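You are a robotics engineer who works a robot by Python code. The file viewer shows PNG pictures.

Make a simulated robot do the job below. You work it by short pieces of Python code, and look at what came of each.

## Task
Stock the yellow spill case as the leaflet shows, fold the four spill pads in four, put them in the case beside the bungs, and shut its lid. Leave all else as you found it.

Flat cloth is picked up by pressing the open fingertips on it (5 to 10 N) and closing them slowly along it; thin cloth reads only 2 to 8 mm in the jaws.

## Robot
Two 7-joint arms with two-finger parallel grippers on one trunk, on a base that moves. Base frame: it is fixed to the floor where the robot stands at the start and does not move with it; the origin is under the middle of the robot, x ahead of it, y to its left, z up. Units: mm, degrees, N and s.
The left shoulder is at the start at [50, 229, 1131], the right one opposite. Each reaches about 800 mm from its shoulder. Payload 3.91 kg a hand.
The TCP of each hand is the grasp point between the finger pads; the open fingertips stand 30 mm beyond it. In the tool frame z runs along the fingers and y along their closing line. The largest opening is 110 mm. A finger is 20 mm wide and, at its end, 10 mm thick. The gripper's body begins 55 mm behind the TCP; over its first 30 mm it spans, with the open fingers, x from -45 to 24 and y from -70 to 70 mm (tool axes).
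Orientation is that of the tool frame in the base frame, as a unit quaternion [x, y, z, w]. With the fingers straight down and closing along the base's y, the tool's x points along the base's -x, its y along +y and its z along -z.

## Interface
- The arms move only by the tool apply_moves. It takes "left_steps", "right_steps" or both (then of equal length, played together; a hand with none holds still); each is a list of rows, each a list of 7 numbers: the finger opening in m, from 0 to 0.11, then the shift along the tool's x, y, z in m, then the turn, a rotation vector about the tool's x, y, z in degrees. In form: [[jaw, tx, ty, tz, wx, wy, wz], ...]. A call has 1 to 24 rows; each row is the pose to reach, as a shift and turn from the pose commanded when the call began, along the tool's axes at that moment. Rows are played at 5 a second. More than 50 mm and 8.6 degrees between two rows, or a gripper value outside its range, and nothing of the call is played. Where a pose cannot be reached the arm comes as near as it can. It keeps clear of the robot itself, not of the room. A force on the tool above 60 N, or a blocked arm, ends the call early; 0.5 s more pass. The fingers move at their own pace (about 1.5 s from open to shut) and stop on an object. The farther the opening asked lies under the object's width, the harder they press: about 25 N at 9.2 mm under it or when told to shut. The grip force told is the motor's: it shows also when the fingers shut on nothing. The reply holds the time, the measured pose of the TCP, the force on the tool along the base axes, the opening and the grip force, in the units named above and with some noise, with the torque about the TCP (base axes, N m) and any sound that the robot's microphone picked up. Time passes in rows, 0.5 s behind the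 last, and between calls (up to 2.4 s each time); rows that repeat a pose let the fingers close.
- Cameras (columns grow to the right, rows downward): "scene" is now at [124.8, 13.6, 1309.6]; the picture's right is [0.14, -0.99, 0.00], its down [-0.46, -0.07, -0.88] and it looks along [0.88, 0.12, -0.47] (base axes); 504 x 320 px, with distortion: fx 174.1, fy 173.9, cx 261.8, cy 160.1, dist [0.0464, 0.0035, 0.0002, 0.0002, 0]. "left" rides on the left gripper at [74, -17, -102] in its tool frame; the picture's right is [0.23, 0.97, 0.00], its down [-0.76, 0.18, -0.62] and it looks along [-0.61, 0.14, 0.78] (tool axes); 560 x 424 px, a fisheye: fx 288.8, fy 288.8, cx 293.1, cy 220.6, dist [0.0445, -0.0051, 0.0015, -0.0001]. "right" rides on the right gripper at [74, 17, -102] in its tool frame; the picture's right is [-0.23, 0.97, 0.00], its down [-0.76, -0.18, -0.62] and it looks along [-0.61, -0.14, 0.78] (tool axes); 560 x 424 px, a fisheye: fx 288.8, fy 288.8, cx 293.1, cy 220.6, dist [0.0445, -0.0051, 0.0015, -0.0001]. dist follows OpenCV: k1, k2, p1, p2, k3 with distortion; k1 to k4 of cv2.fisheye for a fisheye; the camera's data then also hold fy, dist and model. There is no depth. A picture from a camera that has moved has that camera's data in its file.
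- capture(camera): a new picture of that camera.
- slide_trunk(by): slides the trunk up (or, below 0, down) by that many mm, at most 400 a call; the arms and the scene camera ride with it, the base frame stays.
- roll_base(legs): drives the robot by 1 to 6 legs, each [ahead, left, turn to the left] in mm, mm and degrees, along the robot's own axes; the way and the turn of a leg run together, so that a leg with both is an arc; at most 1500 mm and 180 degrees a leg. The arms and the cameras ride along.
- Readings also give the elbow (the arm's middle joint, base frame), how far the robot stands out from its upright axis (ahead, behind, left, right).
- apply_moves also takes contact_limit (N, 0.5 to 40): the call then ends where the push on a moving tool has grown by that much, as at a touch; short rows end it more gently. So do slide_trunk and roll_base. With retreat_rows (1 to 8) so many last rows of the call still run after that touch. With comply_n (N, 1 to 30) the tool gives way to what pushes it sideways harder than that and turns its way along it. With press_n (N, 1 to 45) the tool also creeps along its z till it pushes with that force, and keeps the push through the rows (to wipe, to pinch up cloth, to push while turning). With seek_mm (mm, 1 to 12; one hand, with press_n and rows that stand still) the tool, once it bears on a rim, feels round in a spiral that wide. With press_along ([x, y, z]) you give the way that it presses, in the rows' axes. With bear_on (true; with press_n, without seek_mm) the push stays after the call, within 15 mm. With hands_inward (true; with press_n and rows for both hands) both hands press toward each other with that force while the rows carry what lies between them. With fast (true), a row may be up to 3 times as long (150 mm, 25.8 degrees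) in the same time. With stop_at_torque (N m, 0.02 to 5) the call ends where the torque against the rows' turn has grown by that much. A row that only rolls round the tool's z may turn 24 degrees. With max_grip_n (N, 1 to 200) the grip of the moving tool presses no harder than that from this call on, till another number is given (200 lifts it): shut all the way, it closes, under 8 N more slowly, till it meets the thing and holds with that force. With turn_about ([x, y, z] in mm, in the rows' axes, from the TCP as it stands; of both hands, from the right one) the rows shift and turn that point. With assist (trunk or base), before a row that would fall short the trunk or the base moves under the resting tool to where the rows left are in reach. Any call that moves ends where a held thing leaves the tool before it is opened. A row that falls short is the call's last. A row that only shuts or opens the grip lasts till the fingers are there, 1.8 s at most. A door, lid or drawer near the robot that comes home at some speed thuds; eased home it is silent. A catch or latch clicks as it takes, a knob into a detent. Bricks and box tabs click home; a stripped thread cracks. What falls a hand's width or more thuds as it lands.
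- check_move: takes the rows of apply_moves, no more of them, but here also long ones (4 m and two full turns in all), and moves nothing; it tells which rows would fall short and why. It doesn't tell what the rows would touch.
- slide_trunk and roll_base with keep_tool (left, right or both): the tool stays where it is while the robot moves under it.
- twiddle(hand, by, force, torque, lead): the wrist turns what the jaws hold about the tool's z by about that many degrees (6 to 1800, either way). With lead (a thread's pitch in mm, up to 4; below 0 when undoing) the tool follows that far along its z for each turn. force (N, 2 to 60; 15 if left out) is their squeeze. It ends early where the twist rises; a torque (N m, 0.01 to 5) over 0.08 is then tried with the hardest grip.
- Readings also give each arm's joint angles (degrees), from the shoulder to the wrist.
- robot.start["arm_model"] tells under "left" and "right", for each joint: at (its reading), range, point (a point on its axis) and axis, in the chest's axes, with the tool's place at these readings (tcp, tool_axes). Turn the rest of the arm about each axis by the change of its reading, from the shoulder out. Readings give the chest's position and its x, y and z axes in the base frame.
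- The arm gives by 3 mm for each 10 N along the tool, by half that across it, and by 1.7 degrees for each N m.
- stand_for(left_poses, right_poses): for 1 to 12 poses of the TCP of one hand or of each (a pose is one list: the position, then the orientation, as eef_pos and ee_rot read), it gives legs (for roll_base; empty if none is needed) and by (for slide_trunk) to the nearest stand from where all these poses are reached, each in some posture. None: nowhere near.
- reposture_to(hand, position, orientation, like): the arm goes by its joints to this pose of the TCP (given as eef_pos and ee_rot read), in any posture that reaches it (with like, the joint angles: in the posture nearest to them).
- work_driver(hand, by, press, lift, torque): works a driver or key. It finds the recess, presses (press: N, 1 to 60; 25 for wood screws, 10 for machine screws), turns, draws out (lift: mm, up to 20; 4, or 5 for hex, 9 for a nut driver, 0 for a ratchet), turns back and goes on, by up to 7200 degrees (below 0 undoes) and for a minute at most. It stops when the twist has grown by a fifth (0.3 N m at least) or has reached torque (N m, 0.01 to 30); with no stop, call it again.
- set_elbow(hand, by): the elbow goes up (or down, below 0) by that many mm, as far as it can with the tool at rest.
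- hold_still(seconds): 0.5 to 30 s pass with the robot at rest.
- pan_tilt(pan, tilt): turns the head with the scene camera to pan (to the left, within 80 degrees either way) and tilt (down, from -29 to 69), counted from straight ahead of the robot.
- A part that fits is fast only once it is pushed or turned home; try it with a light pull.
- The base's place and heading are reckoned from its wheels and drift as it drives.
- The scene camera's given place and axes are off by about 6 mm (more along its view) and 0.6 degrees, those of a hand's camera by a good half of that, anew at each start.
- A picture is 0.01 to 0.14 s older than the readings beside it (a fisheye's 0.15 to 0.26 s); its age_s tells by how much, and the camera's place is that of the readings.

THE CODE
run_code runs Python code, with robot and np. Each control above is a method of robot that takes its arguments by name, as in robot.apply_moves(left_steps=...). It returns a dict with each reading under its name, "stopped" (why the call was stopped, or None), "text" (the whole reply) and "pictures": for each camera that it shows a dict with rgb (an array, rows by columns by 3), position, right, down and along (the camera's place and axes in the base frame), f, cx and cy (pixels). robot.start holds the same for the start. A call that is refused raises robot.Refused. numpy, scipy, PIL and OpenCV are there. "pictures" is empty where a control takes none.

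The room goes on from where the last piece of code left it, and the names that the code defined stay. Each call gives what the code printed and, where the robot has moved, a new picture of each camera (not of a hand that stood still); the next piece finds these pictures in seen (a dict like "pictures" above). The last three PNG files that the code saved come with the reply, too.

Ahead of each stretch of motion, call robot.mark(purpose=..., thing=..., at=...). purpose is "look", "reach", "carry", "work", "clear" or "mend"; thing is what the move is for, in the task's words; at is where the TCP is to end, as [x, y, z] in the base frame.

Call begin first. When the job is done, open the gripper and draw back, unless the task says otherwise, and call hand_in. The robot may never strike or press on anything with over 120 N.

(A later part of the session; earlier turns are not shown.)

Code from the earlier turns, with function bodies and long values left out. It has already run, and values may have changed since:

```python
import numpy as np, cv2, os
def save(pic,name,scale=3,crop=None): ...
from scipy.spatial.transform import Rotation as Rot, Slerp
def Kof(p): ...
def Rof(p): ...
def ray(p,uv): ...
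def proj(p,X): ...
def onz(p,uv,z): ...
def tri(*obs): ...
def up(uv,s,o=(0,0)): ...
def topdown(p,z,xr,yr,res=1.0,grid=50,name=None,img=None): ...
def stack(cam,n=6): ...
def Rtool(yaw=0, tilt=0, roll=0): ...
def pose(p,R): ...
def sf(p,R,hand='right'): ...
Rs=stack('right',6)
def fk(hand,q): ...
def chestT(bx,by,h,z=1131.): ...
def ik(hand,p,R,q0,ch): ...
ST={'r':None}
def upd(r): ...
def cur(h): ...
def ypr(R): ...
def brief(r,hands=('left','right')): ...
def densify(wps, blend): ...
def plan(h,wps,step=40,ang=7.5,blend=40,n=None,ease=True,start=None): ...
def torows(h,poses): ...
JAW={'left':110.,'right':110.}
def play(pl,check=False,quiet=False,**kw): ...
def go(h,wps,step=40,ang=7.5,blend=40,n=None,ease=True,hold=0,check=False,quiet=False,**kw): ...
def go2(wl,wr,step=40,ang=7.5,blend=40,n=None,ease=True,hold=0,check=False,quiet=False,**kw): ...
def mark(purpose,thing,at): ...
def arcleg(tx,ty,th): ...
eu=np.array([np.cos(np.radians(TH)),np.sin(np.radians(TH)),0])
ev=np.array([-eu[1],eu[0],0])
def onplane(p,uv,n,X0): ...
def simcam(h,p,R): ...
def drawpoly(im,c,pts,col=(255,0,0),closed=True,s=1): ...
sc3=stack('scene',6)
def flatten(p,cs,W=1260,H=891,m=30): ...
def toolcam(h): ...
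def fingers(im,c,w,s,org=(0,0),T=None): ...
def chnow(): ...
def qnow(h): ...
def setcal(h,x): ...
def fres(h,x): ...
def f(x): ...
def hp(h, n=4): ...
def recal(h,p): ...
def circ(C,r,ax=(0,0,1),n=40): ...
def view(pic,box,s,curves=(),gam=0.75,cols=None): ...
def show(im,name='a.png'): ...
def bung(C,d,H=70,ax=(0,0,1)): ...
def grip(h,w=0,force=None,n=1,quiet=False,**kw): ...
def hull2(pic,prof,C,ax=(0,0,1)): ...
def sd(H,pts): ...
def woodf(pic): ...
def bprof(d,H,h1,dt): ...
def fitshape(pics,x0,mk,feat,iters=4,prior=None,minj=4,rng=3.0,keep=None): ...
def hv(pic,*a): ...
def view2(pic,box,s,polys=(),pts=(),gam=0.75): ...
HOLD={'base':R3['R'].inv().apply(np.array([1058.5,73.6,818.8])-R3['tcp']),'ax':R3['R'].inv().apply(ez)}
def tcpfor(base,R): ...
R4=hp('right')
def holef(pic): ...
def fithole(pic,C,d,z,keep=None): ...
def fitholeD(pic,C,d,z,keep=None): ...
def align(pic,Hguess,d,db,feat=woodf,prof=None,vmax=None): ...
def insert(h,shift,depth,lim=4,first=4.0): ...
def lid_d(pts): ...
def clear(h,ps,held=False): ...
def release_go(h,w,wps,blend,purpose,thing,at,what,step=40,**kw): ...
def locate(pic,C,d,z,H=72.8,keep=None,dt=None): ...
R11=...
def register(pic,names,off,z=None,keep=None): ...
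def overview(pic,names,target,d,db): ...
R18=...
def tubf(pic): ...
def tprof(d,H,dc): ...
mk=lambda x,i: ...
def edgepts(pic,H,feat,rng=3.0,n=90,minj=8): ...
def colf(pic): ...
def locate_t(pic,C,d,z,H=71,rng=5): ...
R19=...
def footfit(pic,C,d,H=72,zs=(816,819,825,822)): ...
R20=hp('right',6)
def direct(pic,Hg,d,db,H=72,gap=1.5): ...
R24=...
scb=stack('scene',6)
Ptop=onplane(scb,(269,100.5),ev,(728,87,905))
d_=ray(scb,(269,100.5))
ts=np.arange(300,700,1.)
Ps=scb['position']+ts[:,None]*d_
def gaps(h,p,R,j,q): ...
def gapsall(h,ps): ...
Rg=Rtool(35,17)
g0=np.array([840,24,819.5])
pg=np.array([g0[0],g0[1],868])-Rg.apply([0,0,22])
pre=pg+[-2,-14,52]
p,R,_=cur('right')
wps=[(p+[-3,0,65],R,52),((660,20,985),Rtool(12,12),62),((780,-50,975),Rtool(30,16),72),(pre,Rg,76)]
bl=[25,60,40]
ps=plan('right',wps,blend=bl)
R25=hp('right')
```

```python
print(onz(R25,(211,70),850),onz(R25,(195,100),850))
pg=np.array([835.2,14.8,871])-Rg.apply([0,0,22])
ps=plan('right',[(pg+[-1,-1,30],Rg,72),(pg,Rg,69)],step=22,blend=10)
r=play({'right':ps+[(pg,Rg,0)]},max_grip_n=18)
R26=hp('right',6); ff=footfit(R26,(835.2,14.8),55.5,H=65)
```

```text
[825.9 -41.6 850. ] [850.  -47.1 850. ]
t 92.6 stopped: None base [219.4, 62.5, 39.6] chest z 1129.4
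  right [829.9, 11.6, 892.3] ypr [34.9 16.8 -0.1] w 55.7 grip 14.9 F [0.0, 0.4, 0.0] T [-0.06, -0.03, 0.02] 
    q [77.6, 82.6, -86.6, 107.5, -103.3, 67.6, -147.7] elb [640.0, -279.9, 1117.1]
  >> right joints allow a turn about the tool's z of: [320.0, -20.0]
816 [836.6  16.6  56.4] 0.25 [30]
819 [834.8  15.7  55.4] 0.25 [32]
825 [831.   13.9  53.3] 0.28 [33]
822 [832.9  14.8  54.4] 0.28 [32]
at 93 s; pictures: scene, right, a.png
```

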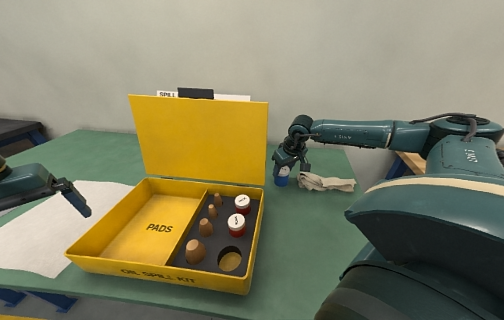

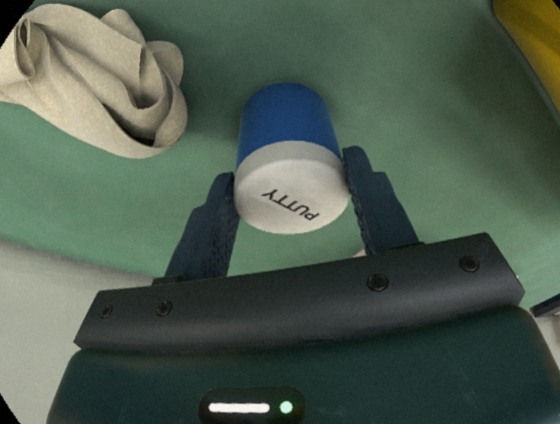

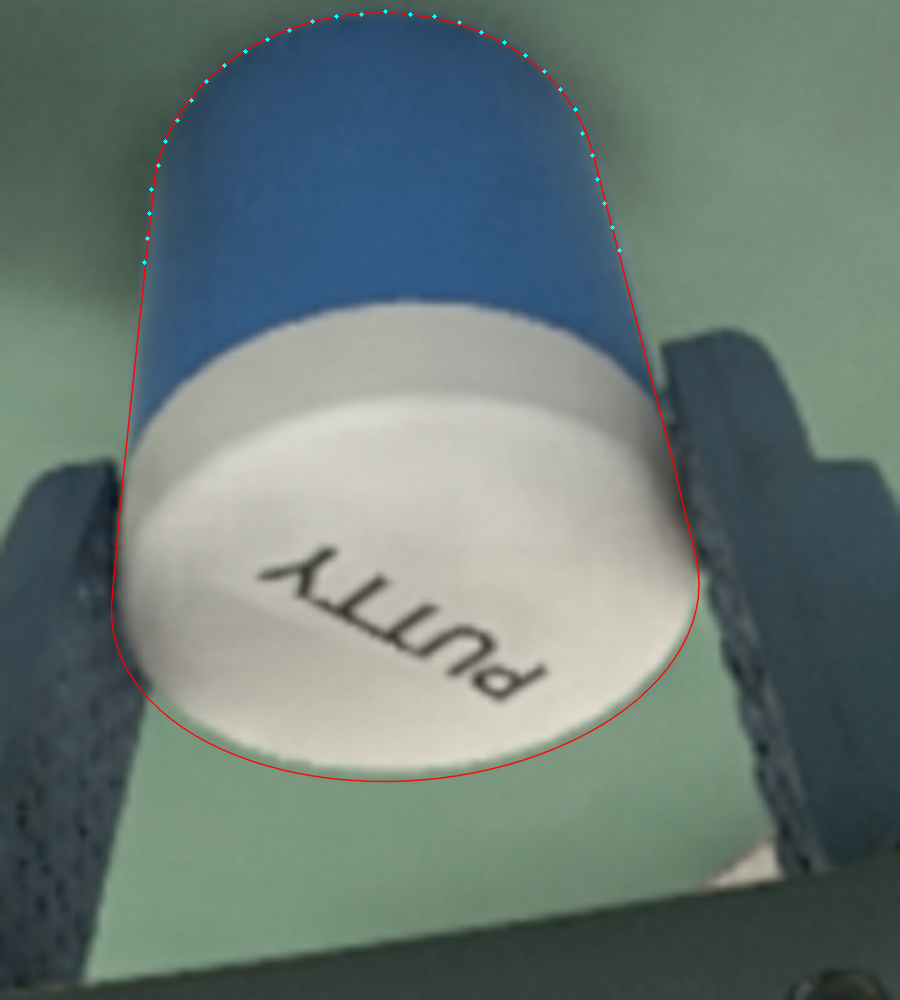

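```python
c=toolcam('right')
for uv in [(1016,130),(1047,216),(1095,220),(1130,310),(1215,500)]: print(onplane(c,up(uv,4,(100,120)),(1,0,0),(10,0,0))-[0,23,0],end=' ')
print()
print('foam edge right',onz(R24,(193,60),853),onz(R24,(212,160),853),'front',onz(R18,(170,92),853),onz(R18,(300,80),853))
print('rim z',tri((R18,(64,110)),(sc3,up((741,834),3))), tri((R11,(124,276)),(R19,(331,220))))
HOLD['base']=R26['R'].inv().apply(np.array([835.4,16.0,818])-R26['tcp'])
Hh=np.array([532,162.3,853]); Rp=Rtool(-40,16.8)
p,R,_=cur('right')
wps=[(p+[-3,-12,45],R),((790,-55,985),Rtool(28,16.8)),((665,-10,1020),Rtool(5,16.8)),(tcpfor(Hh+[4,-6,92],Rp),Rtool(-37,16.8)),(tcpfor(Hh+[0,0,12],Rp),Rp)]
bl=[20,50,60,30]
ps=plan('right',wps,blend=bl); gapsall('right',ps)
print(np.array([q[0]+q[1].apply(HOLD['base']) for q in ps]))
r=play({'right':ps},check=True)
```

```text
[10.  10.6 23.3] [10.  10.2  2.4] [10.  14.8 -0. ] [ 10.   14.4 -16.5] [ 10.   14.8 -42. ] 
foam edge right [551.9 105.  853. ] [628.2  92.8 853. ] front [486.8 169.8 853. ] [496.4 256.7 853. ]
rim z (array([475.5, 118.2, 900.4]), [2.3, 0.9]) (array([712.1,  89.4, 904.9]), [1.0, 1.0])
min body/cam/arm gap [37. 90. 52.] ik 6.1 q7 -148.0 0.0
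[[833.9   8.9 840.5]
 [824.3  -9.3 873.2]
 [805.1 -34.8 896.4]
 [774.2 -43.1 915.5]
 [738.4 -32.4 926.5]
 [703.  -18.8 936. ]
 [670.7   1.  942.3]
 [643.9  25.2 945. ]
 [619.9  54.1 945.2]
 [596.1  83.3 945.1]
 [572.2 112.7 945.1]
 [548.7 141.3 944. ]
 [535.  158.2 920. ]
 [532.8 161.2 880.7]
 [532.  162.3 865. ]]
15 rows; every row is in reach
at 93 s; pictures: scene
```

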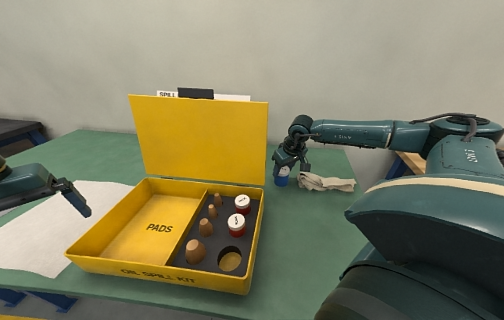

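```python
Rp=Rtool(-28,16.8)
wps=[(p+[-3,-8,66],R),((785,-55,1000),Rtool(28,16.8)),((672,-5,1025),Rtool(5,16.8)),(tcpfor(Hh+[4,-6,92],Rp),Rtool(-26,16.8)),(tcpfor(Hh+[0,0,13],Rp),Rp)]
ps=plan('right',wps,blend=bl); gapsall('right',ps)
r=play({'right':ps},check=True)
if 'every row' in r['text']:
    mark("carry","blue tub to the front tub hole",tcpfor(Hh+[0,0,-31],Rp))
    r=play({'right':ps})
    R27=hp('right',6)
    sh=direct(R27,Hh,57.9,55.8,H=65)
```

```text
min body/cam/arm gap [28. 87. 48.] ik 3.2 q7 -149.0 -9.0
15 rows; every row is in reach
t 96.0 stopped: None base [219.4, 62.5, 39.6] chest z 1126.6
  right [525.6, 165.1, 939.6] ypr [-27.6  16.9   0. ] w 55.7 grip 15.6 F [-0.4, 0.3, -2.2] T [-0.04, -0.03, 0.02] 
    q [102.9, 28.1, -102.8, 132.4, -88.9, 94.1, -10.0] elb [696.1, -5.1, 1185.0]
  >> right joints allow a turn about the tool's z of: [180.0, -160.0]
foot [531.5 161.2 865.3] hole [531.6 164.1 853. ] 0.25 29 shift [  0.1   2.9 -12.3]
at 96 s; pictures: scene, right, a.png
```

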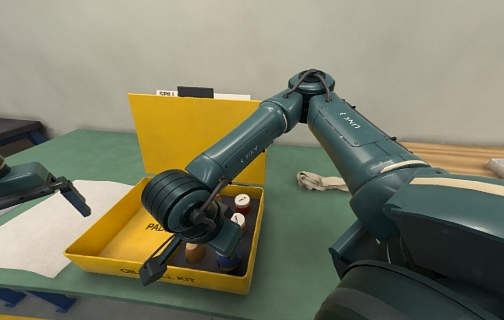

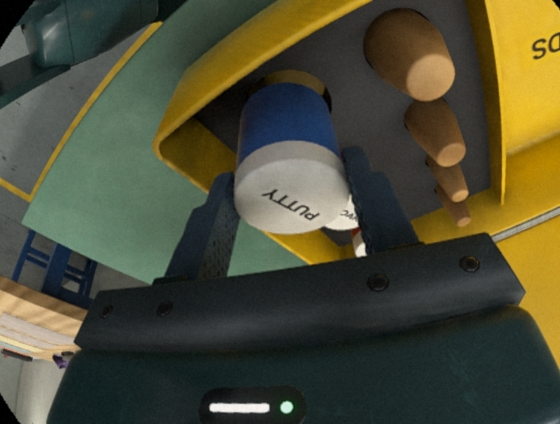

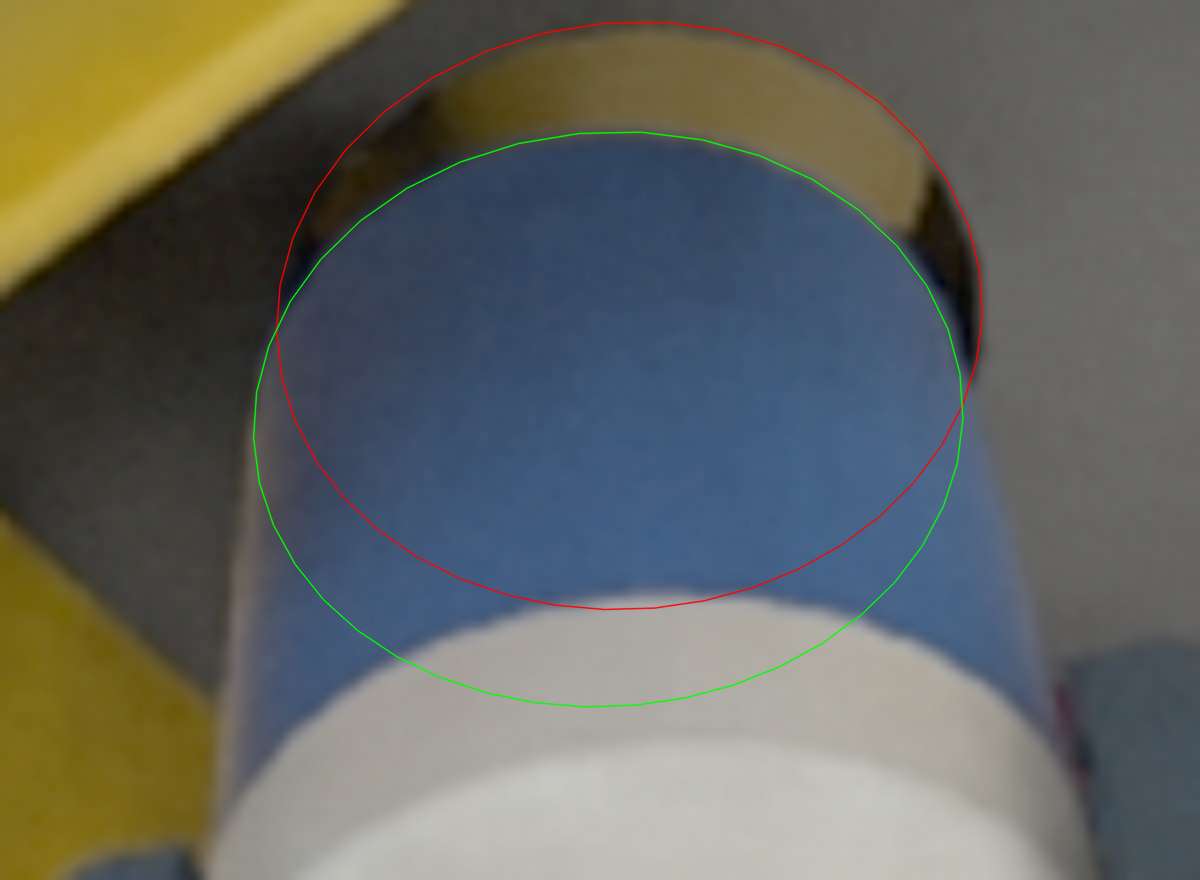

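```python
r=insert('right',(0.45,2.7,-12.3),36)
```

```text
t 98.6 stopped: stopped in row 10 (right hand): the force on the tool changed by as much as was asked; the commanded pose now lies on the row's line, as far along as the tool got base [219.4, 62.5, 39.6] chest z 1126.4
  right [525.8, 167.4, 898.3] ypr [-28.   16.8   0. ] w 55.7 grip 14.3 F [-0.4, 0.1, -2.0] T [-0.01, -0.03, 0.03] 
    q [97.9, 26.7, -107.5, 130.9, -96.3, 91.6, -8.4] elb [696.9, 4.2, 1159.1]
  >> right joints allow a turn about the tool's z of: [180.0, -160.0]
  >> stopped in row 10 (right hand): the force on the tool changed by as much as was asked; the commanded pose now lies on the row's line, as far along as the tool got
foot now [531.4 164.2 823.6]
at 99 s; pictures: scene, right
```

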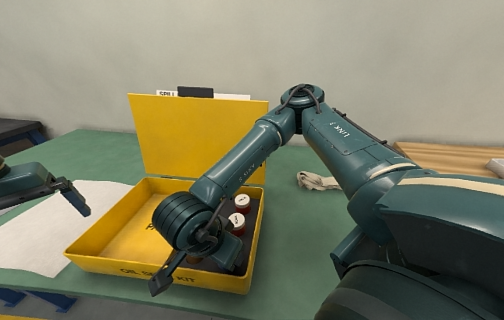

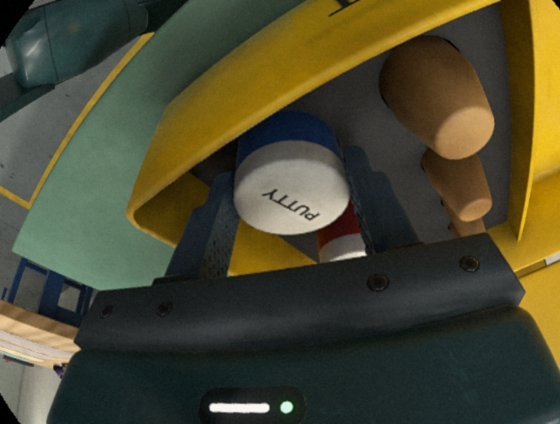

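```python
p,R,_=cur('right')
mark("clear","blue tub",p+[20,-20,85])
play({'right':[(p,R,64)]},quiet=True)
r=go('right',[(p+[0,0,55],R,64),(p+[25,-25,90],Rtool(-20,12),64)],blend=20)
R28=hp('right'); sc6=stack('scene',4)
mark("look","spill pads",cur('left')[0])
r=upd(robot.pan_tilt(pan=22,tilt=30))
sc7=stack('scene',6); save(sc7,'a.png',3); topdown(sc7,818,(400,1300),(400,1400),0.8,100,'b.png'); save(R28,'c.png',2.5)
```

```text
t 100.6 stopped: None base [219.4, 62.5, 39.6] chest z 1126.5
  right [550.1, 142.3, 988.5] ypr [-19.9  11.9   0.1] w 63.6 grip 0.0 F [-0.5, 0.4, -0.1] T [-0.07, -0.06, 0.01] 
    q [106.8, 41.0, -95.4, 135.7, -82.5, 95.6, -27.0] elb [704.1, -76.0, 1196.0]
  >> right joints allow a turn about the tool's z of: [200.0, -140.0]
at 102 s; pictures: scene, right, a.png, b.png, c.png
```

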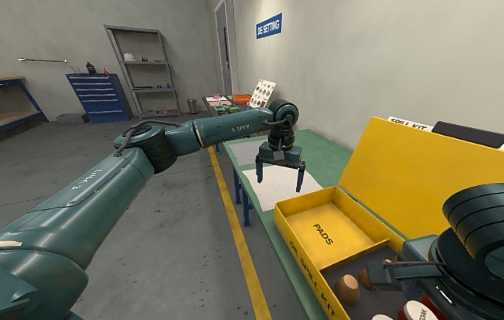

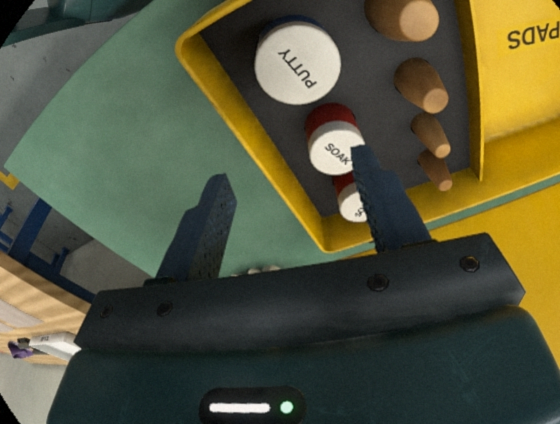

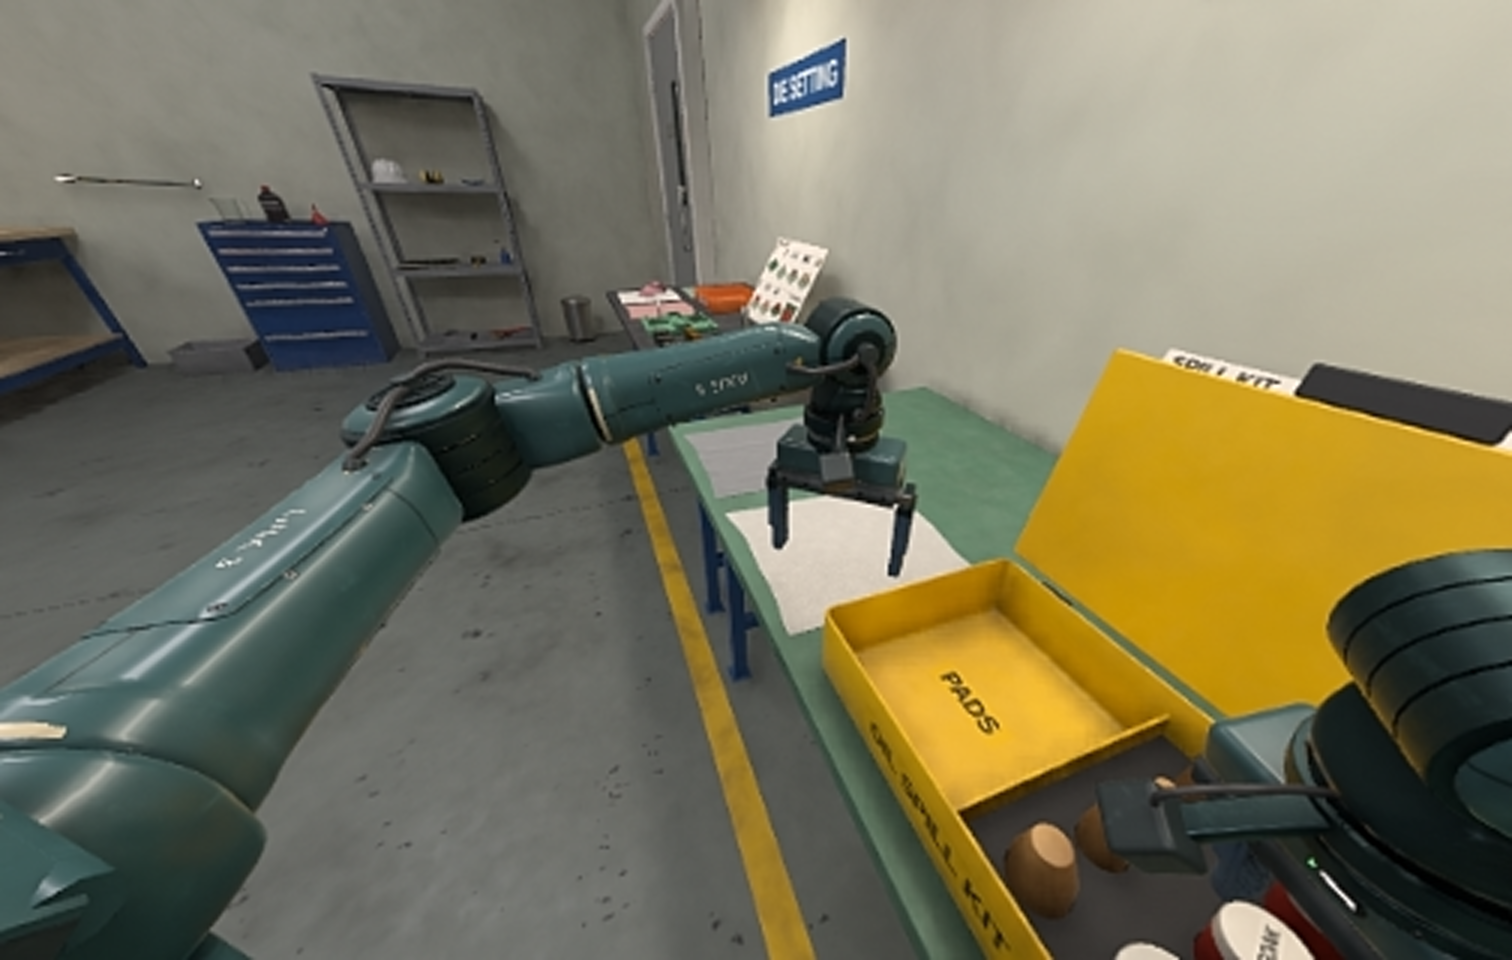

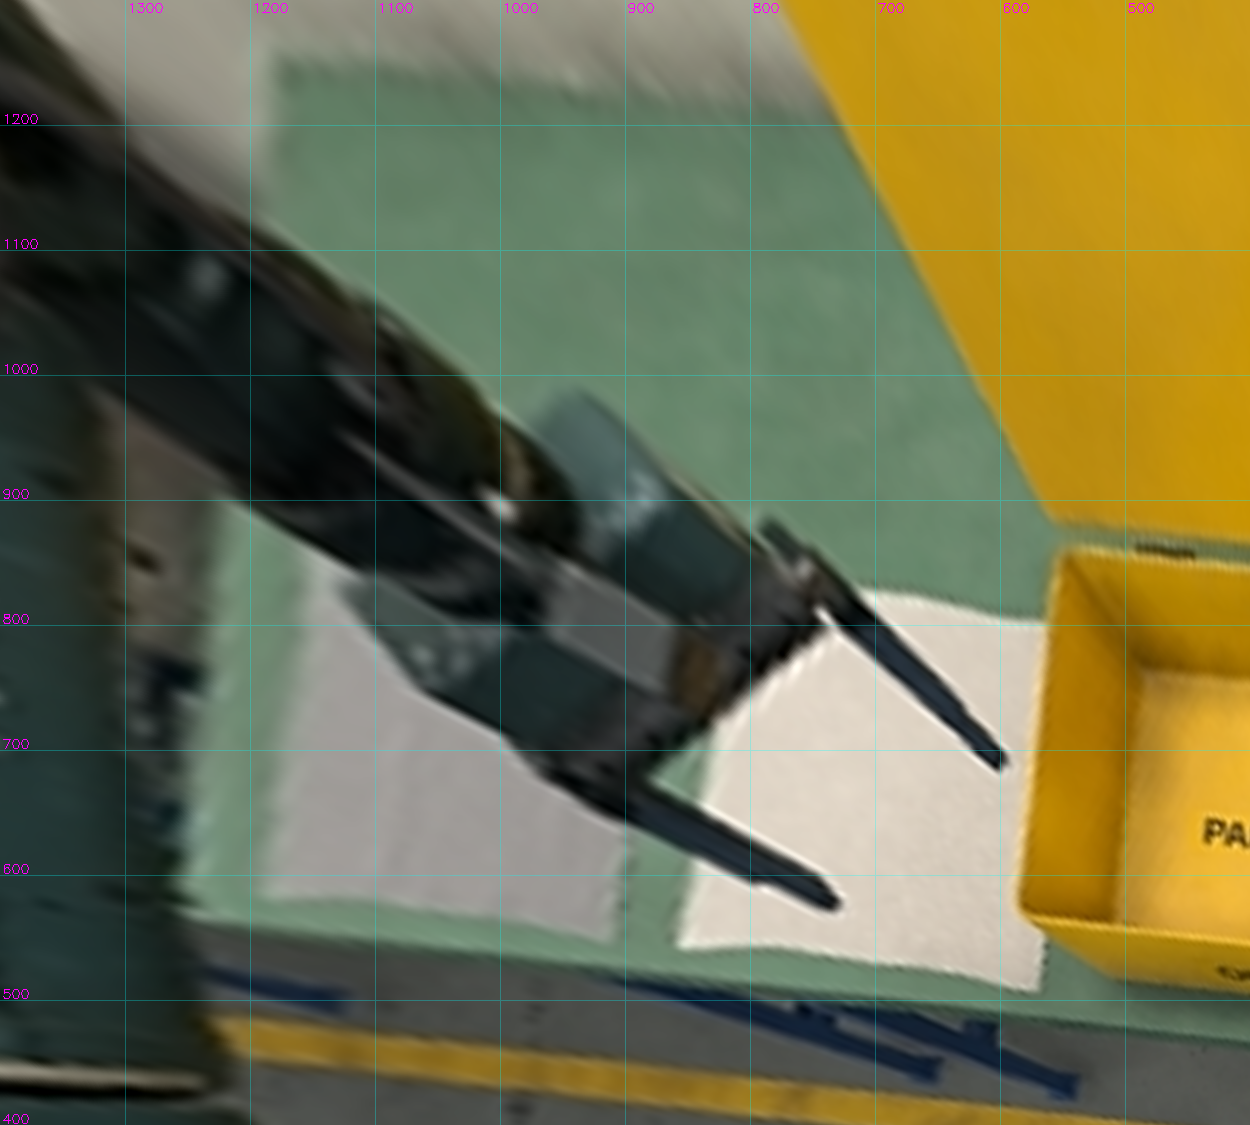

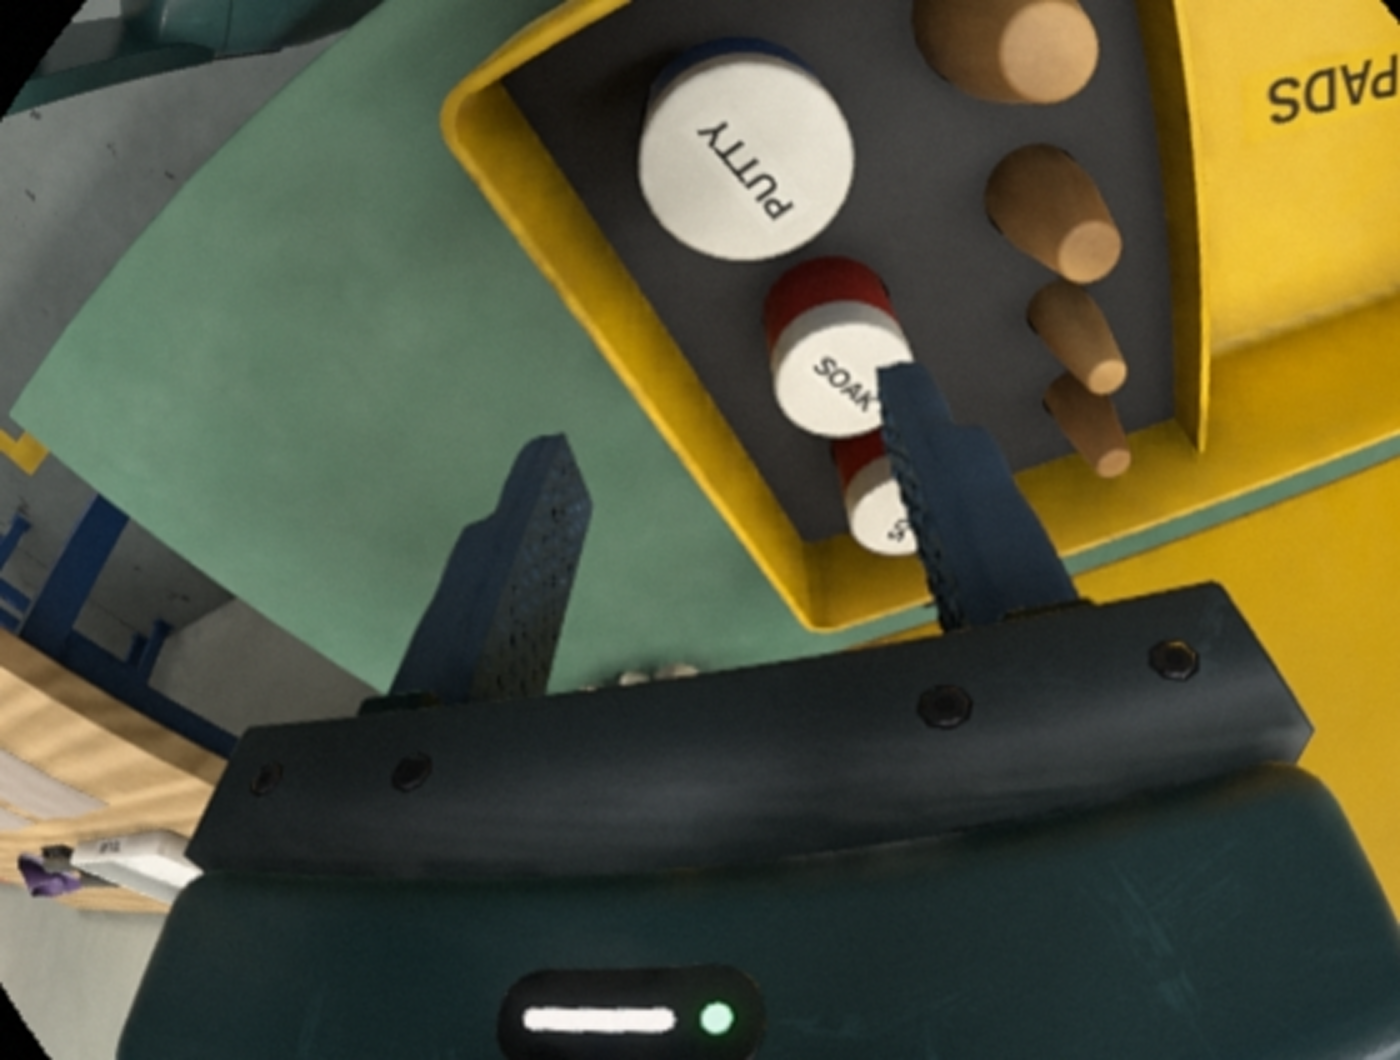

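```python
def stackf(cam,n=24):
    ps=[robot.capture(camera=cam)['pictures'][cam] for i in range(n)]
    p=dict(ps[-1]); p['f32']=np.mean([q['rgb'].astype(np.float32) for q in ps],0); p['rgb']=np.clip(p['f32']+0.5,0,255).astype(np.uint8); return p
L2=stackf('left',30)
def zoom(p,box,s,lo=0,hi=255):
    im=p['f32'] if 'f32' in p else p['rgb'].astype(np.float32)
    im=cv2.resize(im[box[1]:box[3],box[0]:box[2]],None,fx=s,fy=s,interpolation=cv2.INTER_LANCZOS4)
    return np.clip((im-lo)/(hi-lo)*255,0,255).astype(np.uint8)
show(zoom(L2,(280,115,380,190),14,40,230),'a.png')
show(zoom(L2,(140,160,290,270),10,40,230),'b.png')
sc7=stackf('scene',20); show(zoom(sc7,(190,80,330,215),10,30,240),'c.png')
```

```text
at 102 s; pictures: a.png, b.png, c.png
```

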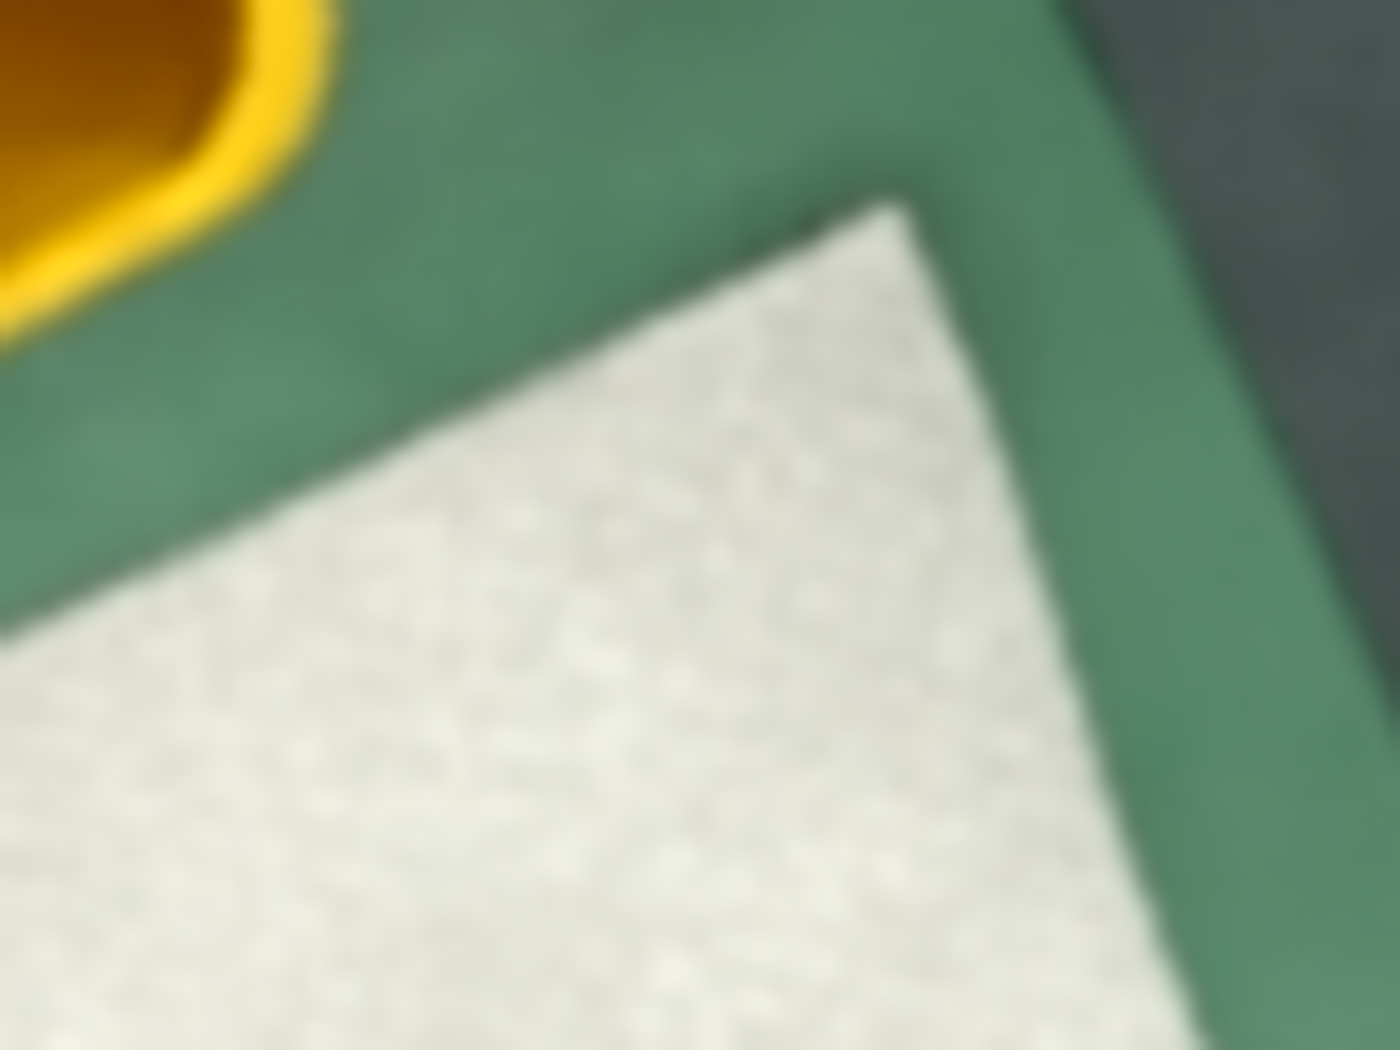

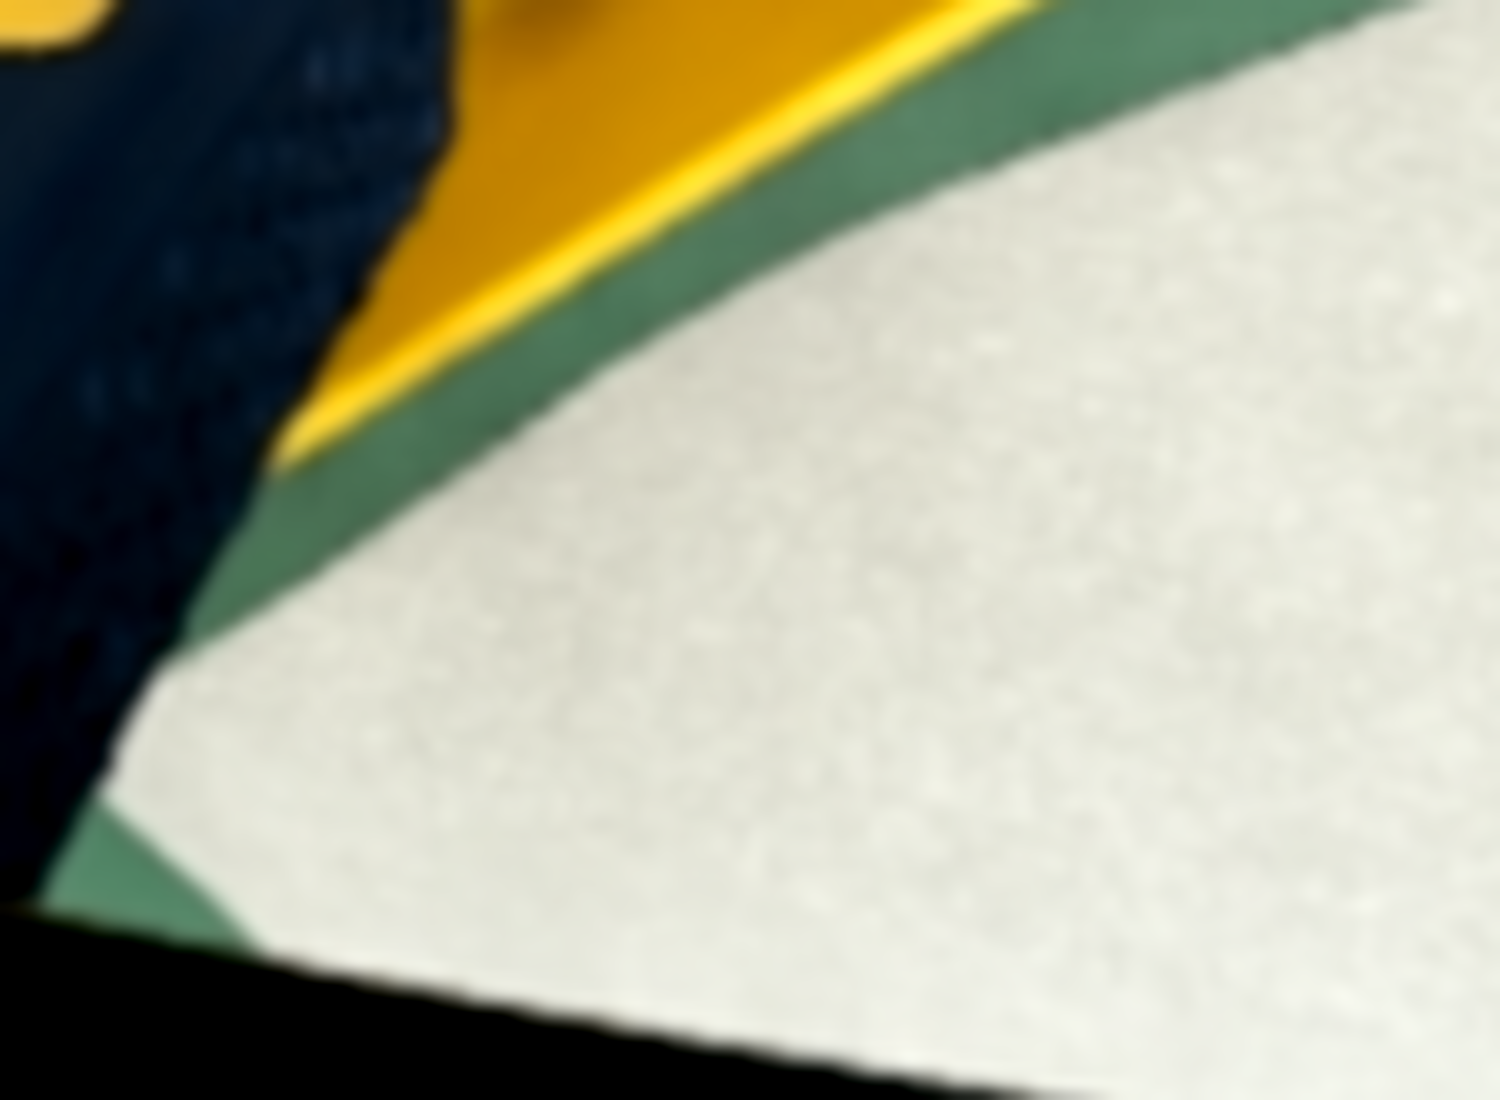

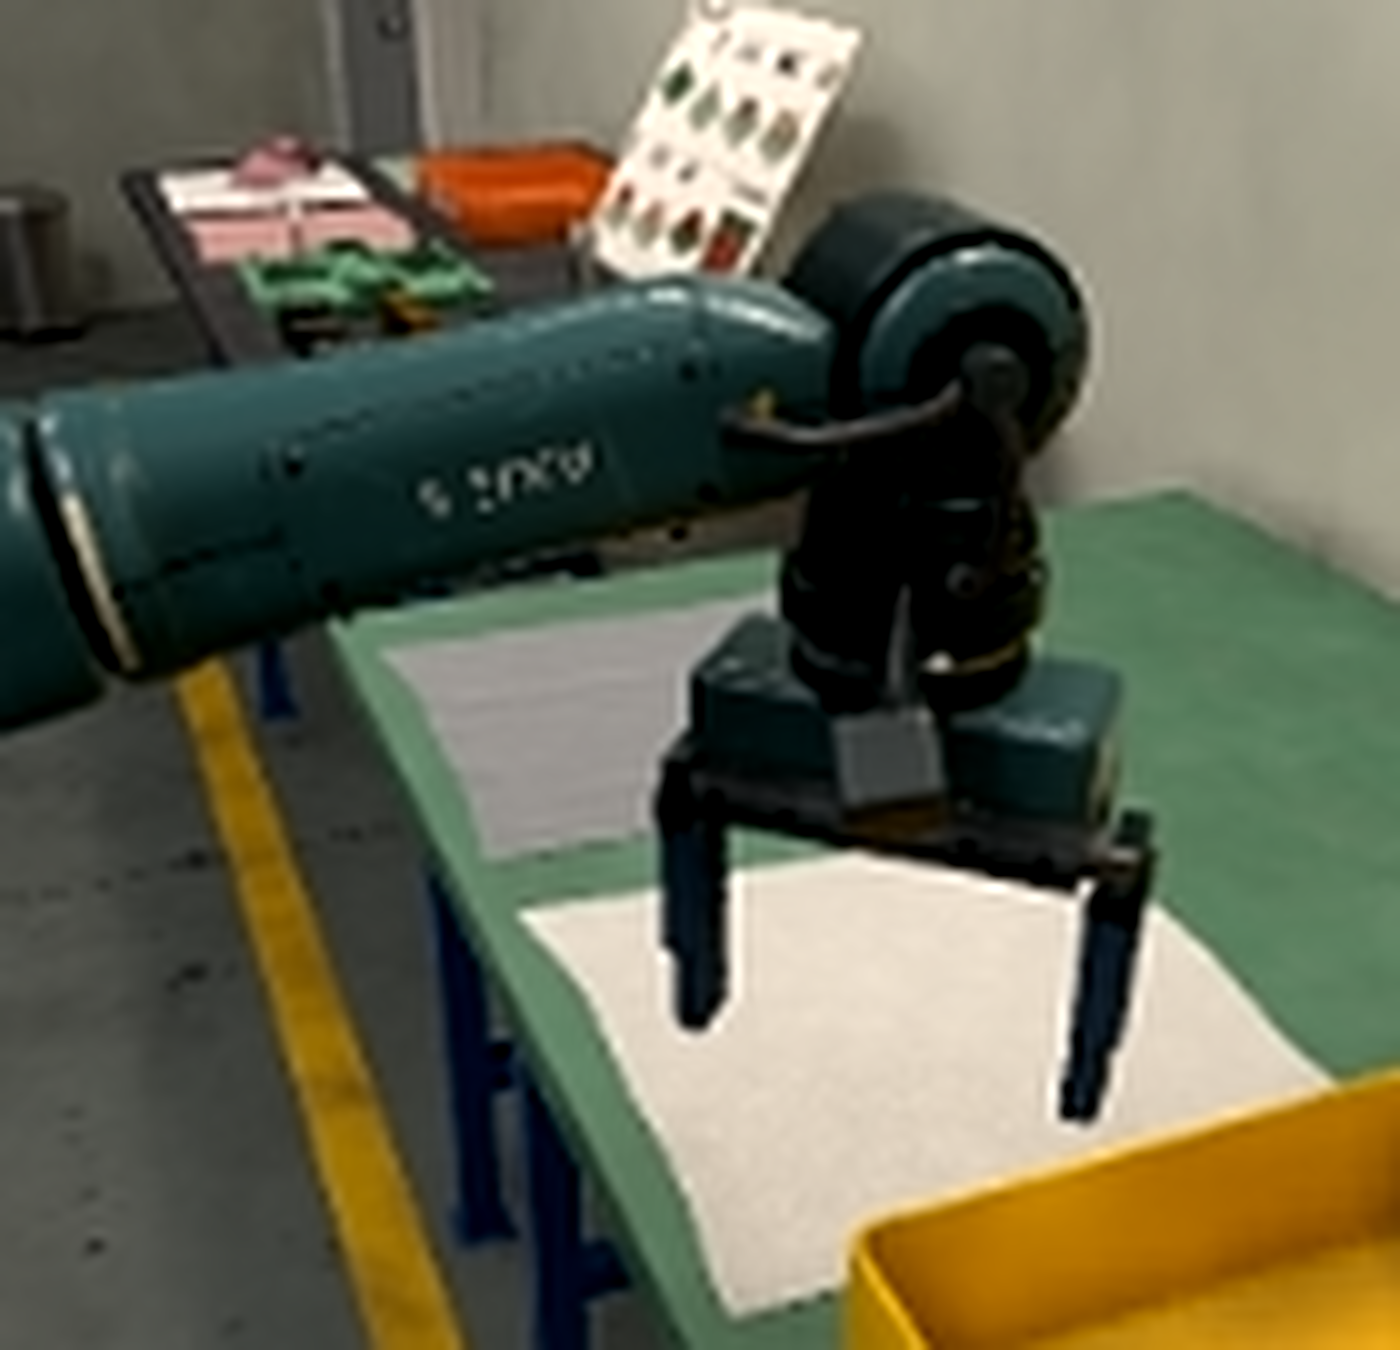

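```python
mark("look","spill pads",cur('right')[0])
r=upd(robot.pan_tilt(pan=-80,tilt=22))
sc8=stackf('scene',8); save(sc8,'a.png',3)
topdown(recal('right',Rs),872,(250,1100),(-1300,-350),0.8,100,'b.png');
```

```text
at 104 s; pictures: scene, a.png, b.png
```

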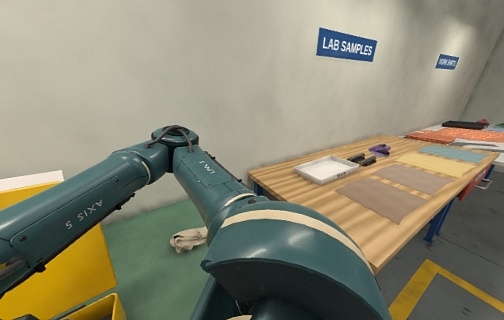

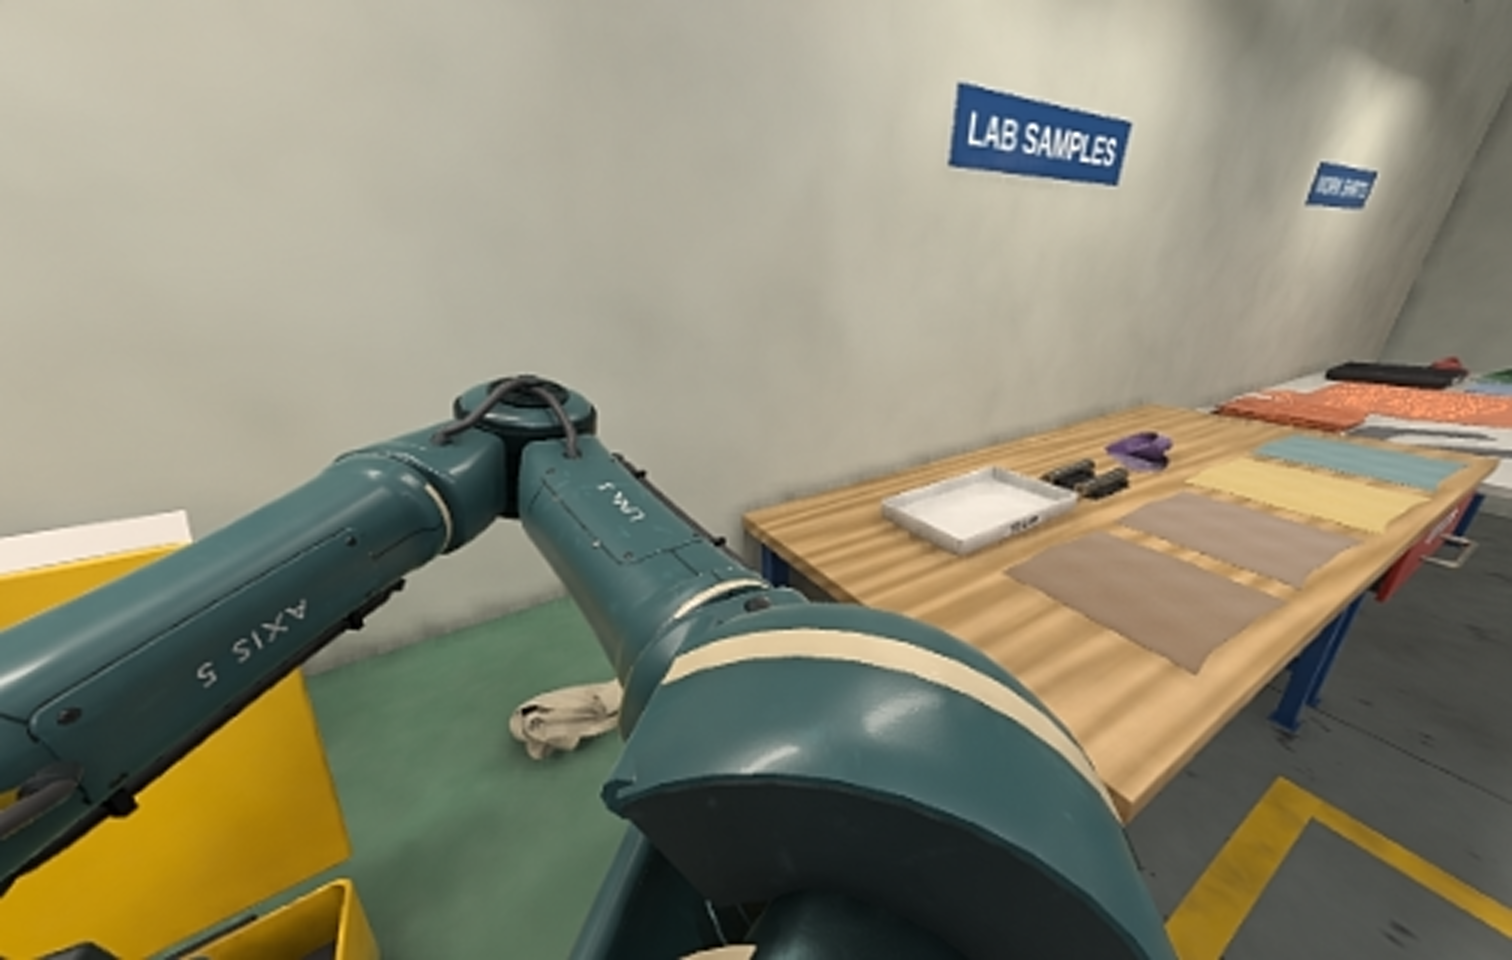

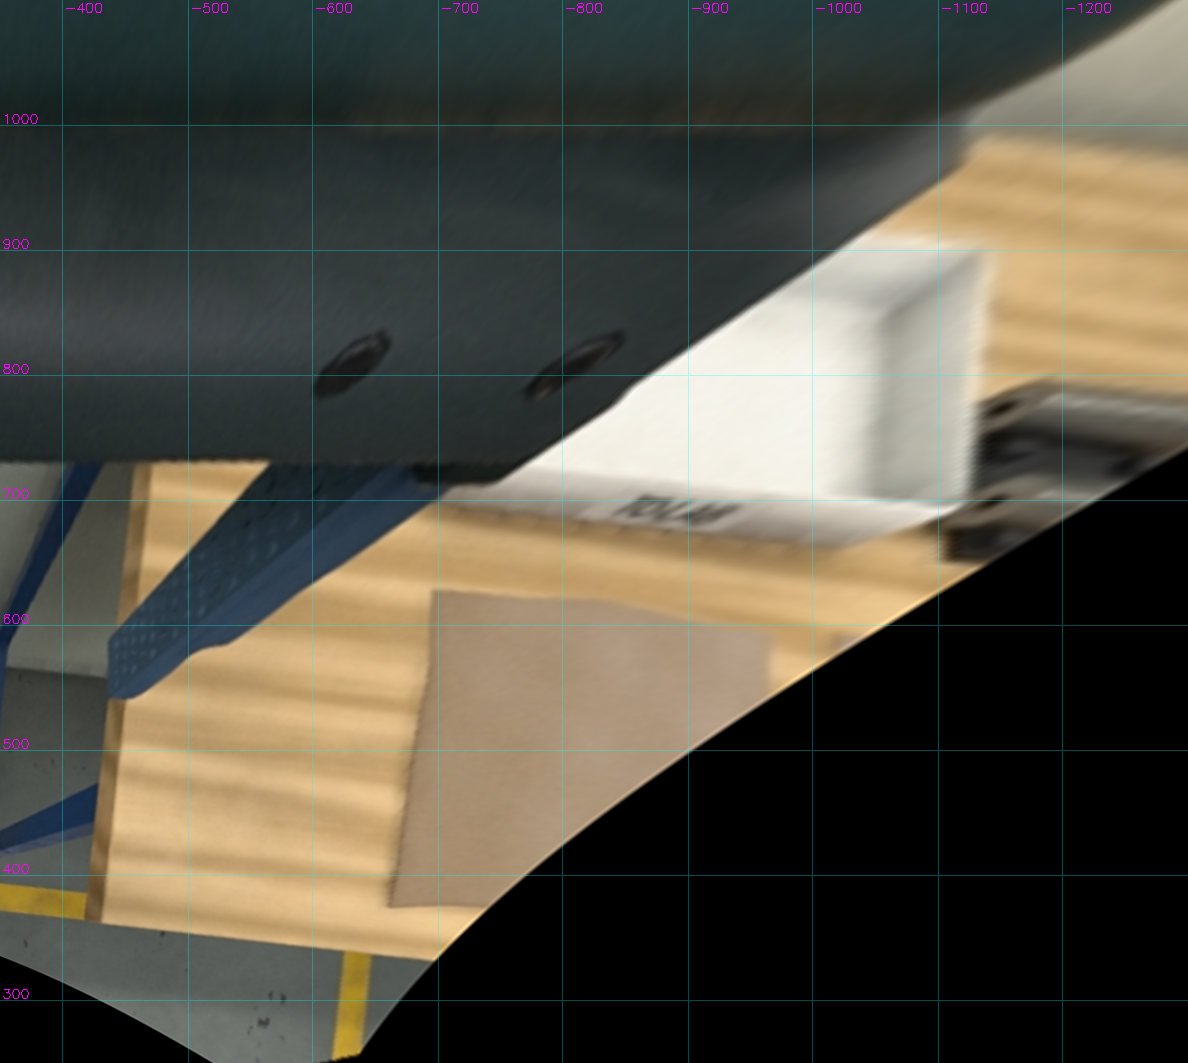

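```python
print('pad corners',onz(L2,(344,129.5),820),onz(sc7,up((788,633),3),820),onz(sc7,up((726,514),3),820),'edge',onz(L2,(300,8),819),onz(L2,(380,165),819))
leg=arcleg(198,745,-6.2); print(leg)
# trace of the arc for both hands and the base
b=np.array(ST['r']['robot x, y, heading'],float); loc={h:Rot.from_euler('z',-b[2],degrees=True).apply(cur(h)[0]-[b[0],b[1],0]) for h in ('left','right')}
for t in np.linspace(0,1,6):
    a=np.radians(leg[2]*t+1e-6); V=np.array([[np.sin(a),-(1-np.cos(a))],[1-np.cos(a),np.sin(a)]])/a; d=V@np.array(leg[:2])*t
    B=np.array([b[0],b[1],0])+Rot.from_euler('z',b[2],degrees=True).apply([d[0],d[1],0]); Rh=Rot.from_euler('z',b[2]+leg[2]*t,degrees=True)
    print(B,'to table edge',round((np.array([420,0,0])-B)@eu),[B+Rh.apply(loc[h]) for h in loc])
```

```text
pad corners [507.4 561.5 820. ] [506.5 571.8 820. ] [541.6 852.1 820. ] edge [472.3 439.4 819. ] [496.4 621.4 819. ]
[180.39067241180456, 677.7646399351423, -45.800000000000004]
[219.4  62.5   0. ] to table edge 206 [array([ 532. ,  506.9, 1000. ]), array([550.1, 142.4, 988.3])]
[171.2 194.1   0. ] to table edge 268 [array([ 550.6,  583. , 1000. ]), array([510.4, 220.3, 988.3])]
[144.6 331.6   0. ] to table edge 310 [array([ 581. ,  655.3, 1000. ]), array([483.6, 303.5, 988.3])]
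[140.2 471.7   0. ] to table edge 329 [array([ 622.6,  721.7, 1000. ]), array([470.4, 390. , 988.3])]
[158.1 610.7   0. ] to table edge 326 [array([ 674.2,  780.7, 1000. ]), array([471.2, 477.4, 988.3])]
[198. 745.   0.] to table edge 301 [array([ 734.5,  830.7, 1000. ]), array([485.8, 563.6, 988.3])]
at 104 s; pictures: none, as the robot has not moved
```

```python
mark("reach","white spill pad",(734,830,1000))
r=upd(robot.roll_base(legs=[arcleg(192,735,-6.2)])); brief(r)
r=upd(robot.pan_tilt(pan=0,tilt=38))
sc9=stackf('scene',10); L3=stackf('left',10); R29=stackf('right',10)
save(sc9,'a.png',3); save(L3,'b.png',2.5); save(R29,'c.png',2.5)
```

```text
t 110.8 stopped: None base [183.3, 752.9, -5.7] chest z 1126.5
  left [721.9, 843.9, 1000.0] ypr [-5.6 -0.5  0.2] w 110.0 grip 0.1 F [0.1, 0.5, 0.0] T [-0.06, 0.03, -0.01] 
    q [93.2, 29.0, -83.2, 80.8, -88.3, 99.1, -128.1] elb [547.1, 1083.0, 1144.0]
  right [476.8, 573.4, 988.1] ypr [-65.  12.   0.] w 63.6 grip 0.0 F [-0.1, 0.3, -0.3] T [-0.05, -0.01, 0.02] 
    q [106.8, 40.9, -95.5, 135.7, -82.5, 95.6, -26.9] elb [431.2, 311.1, 1195.9]
at 113 s; pictures: scene, right, left, a.png, b.png, c.png
```

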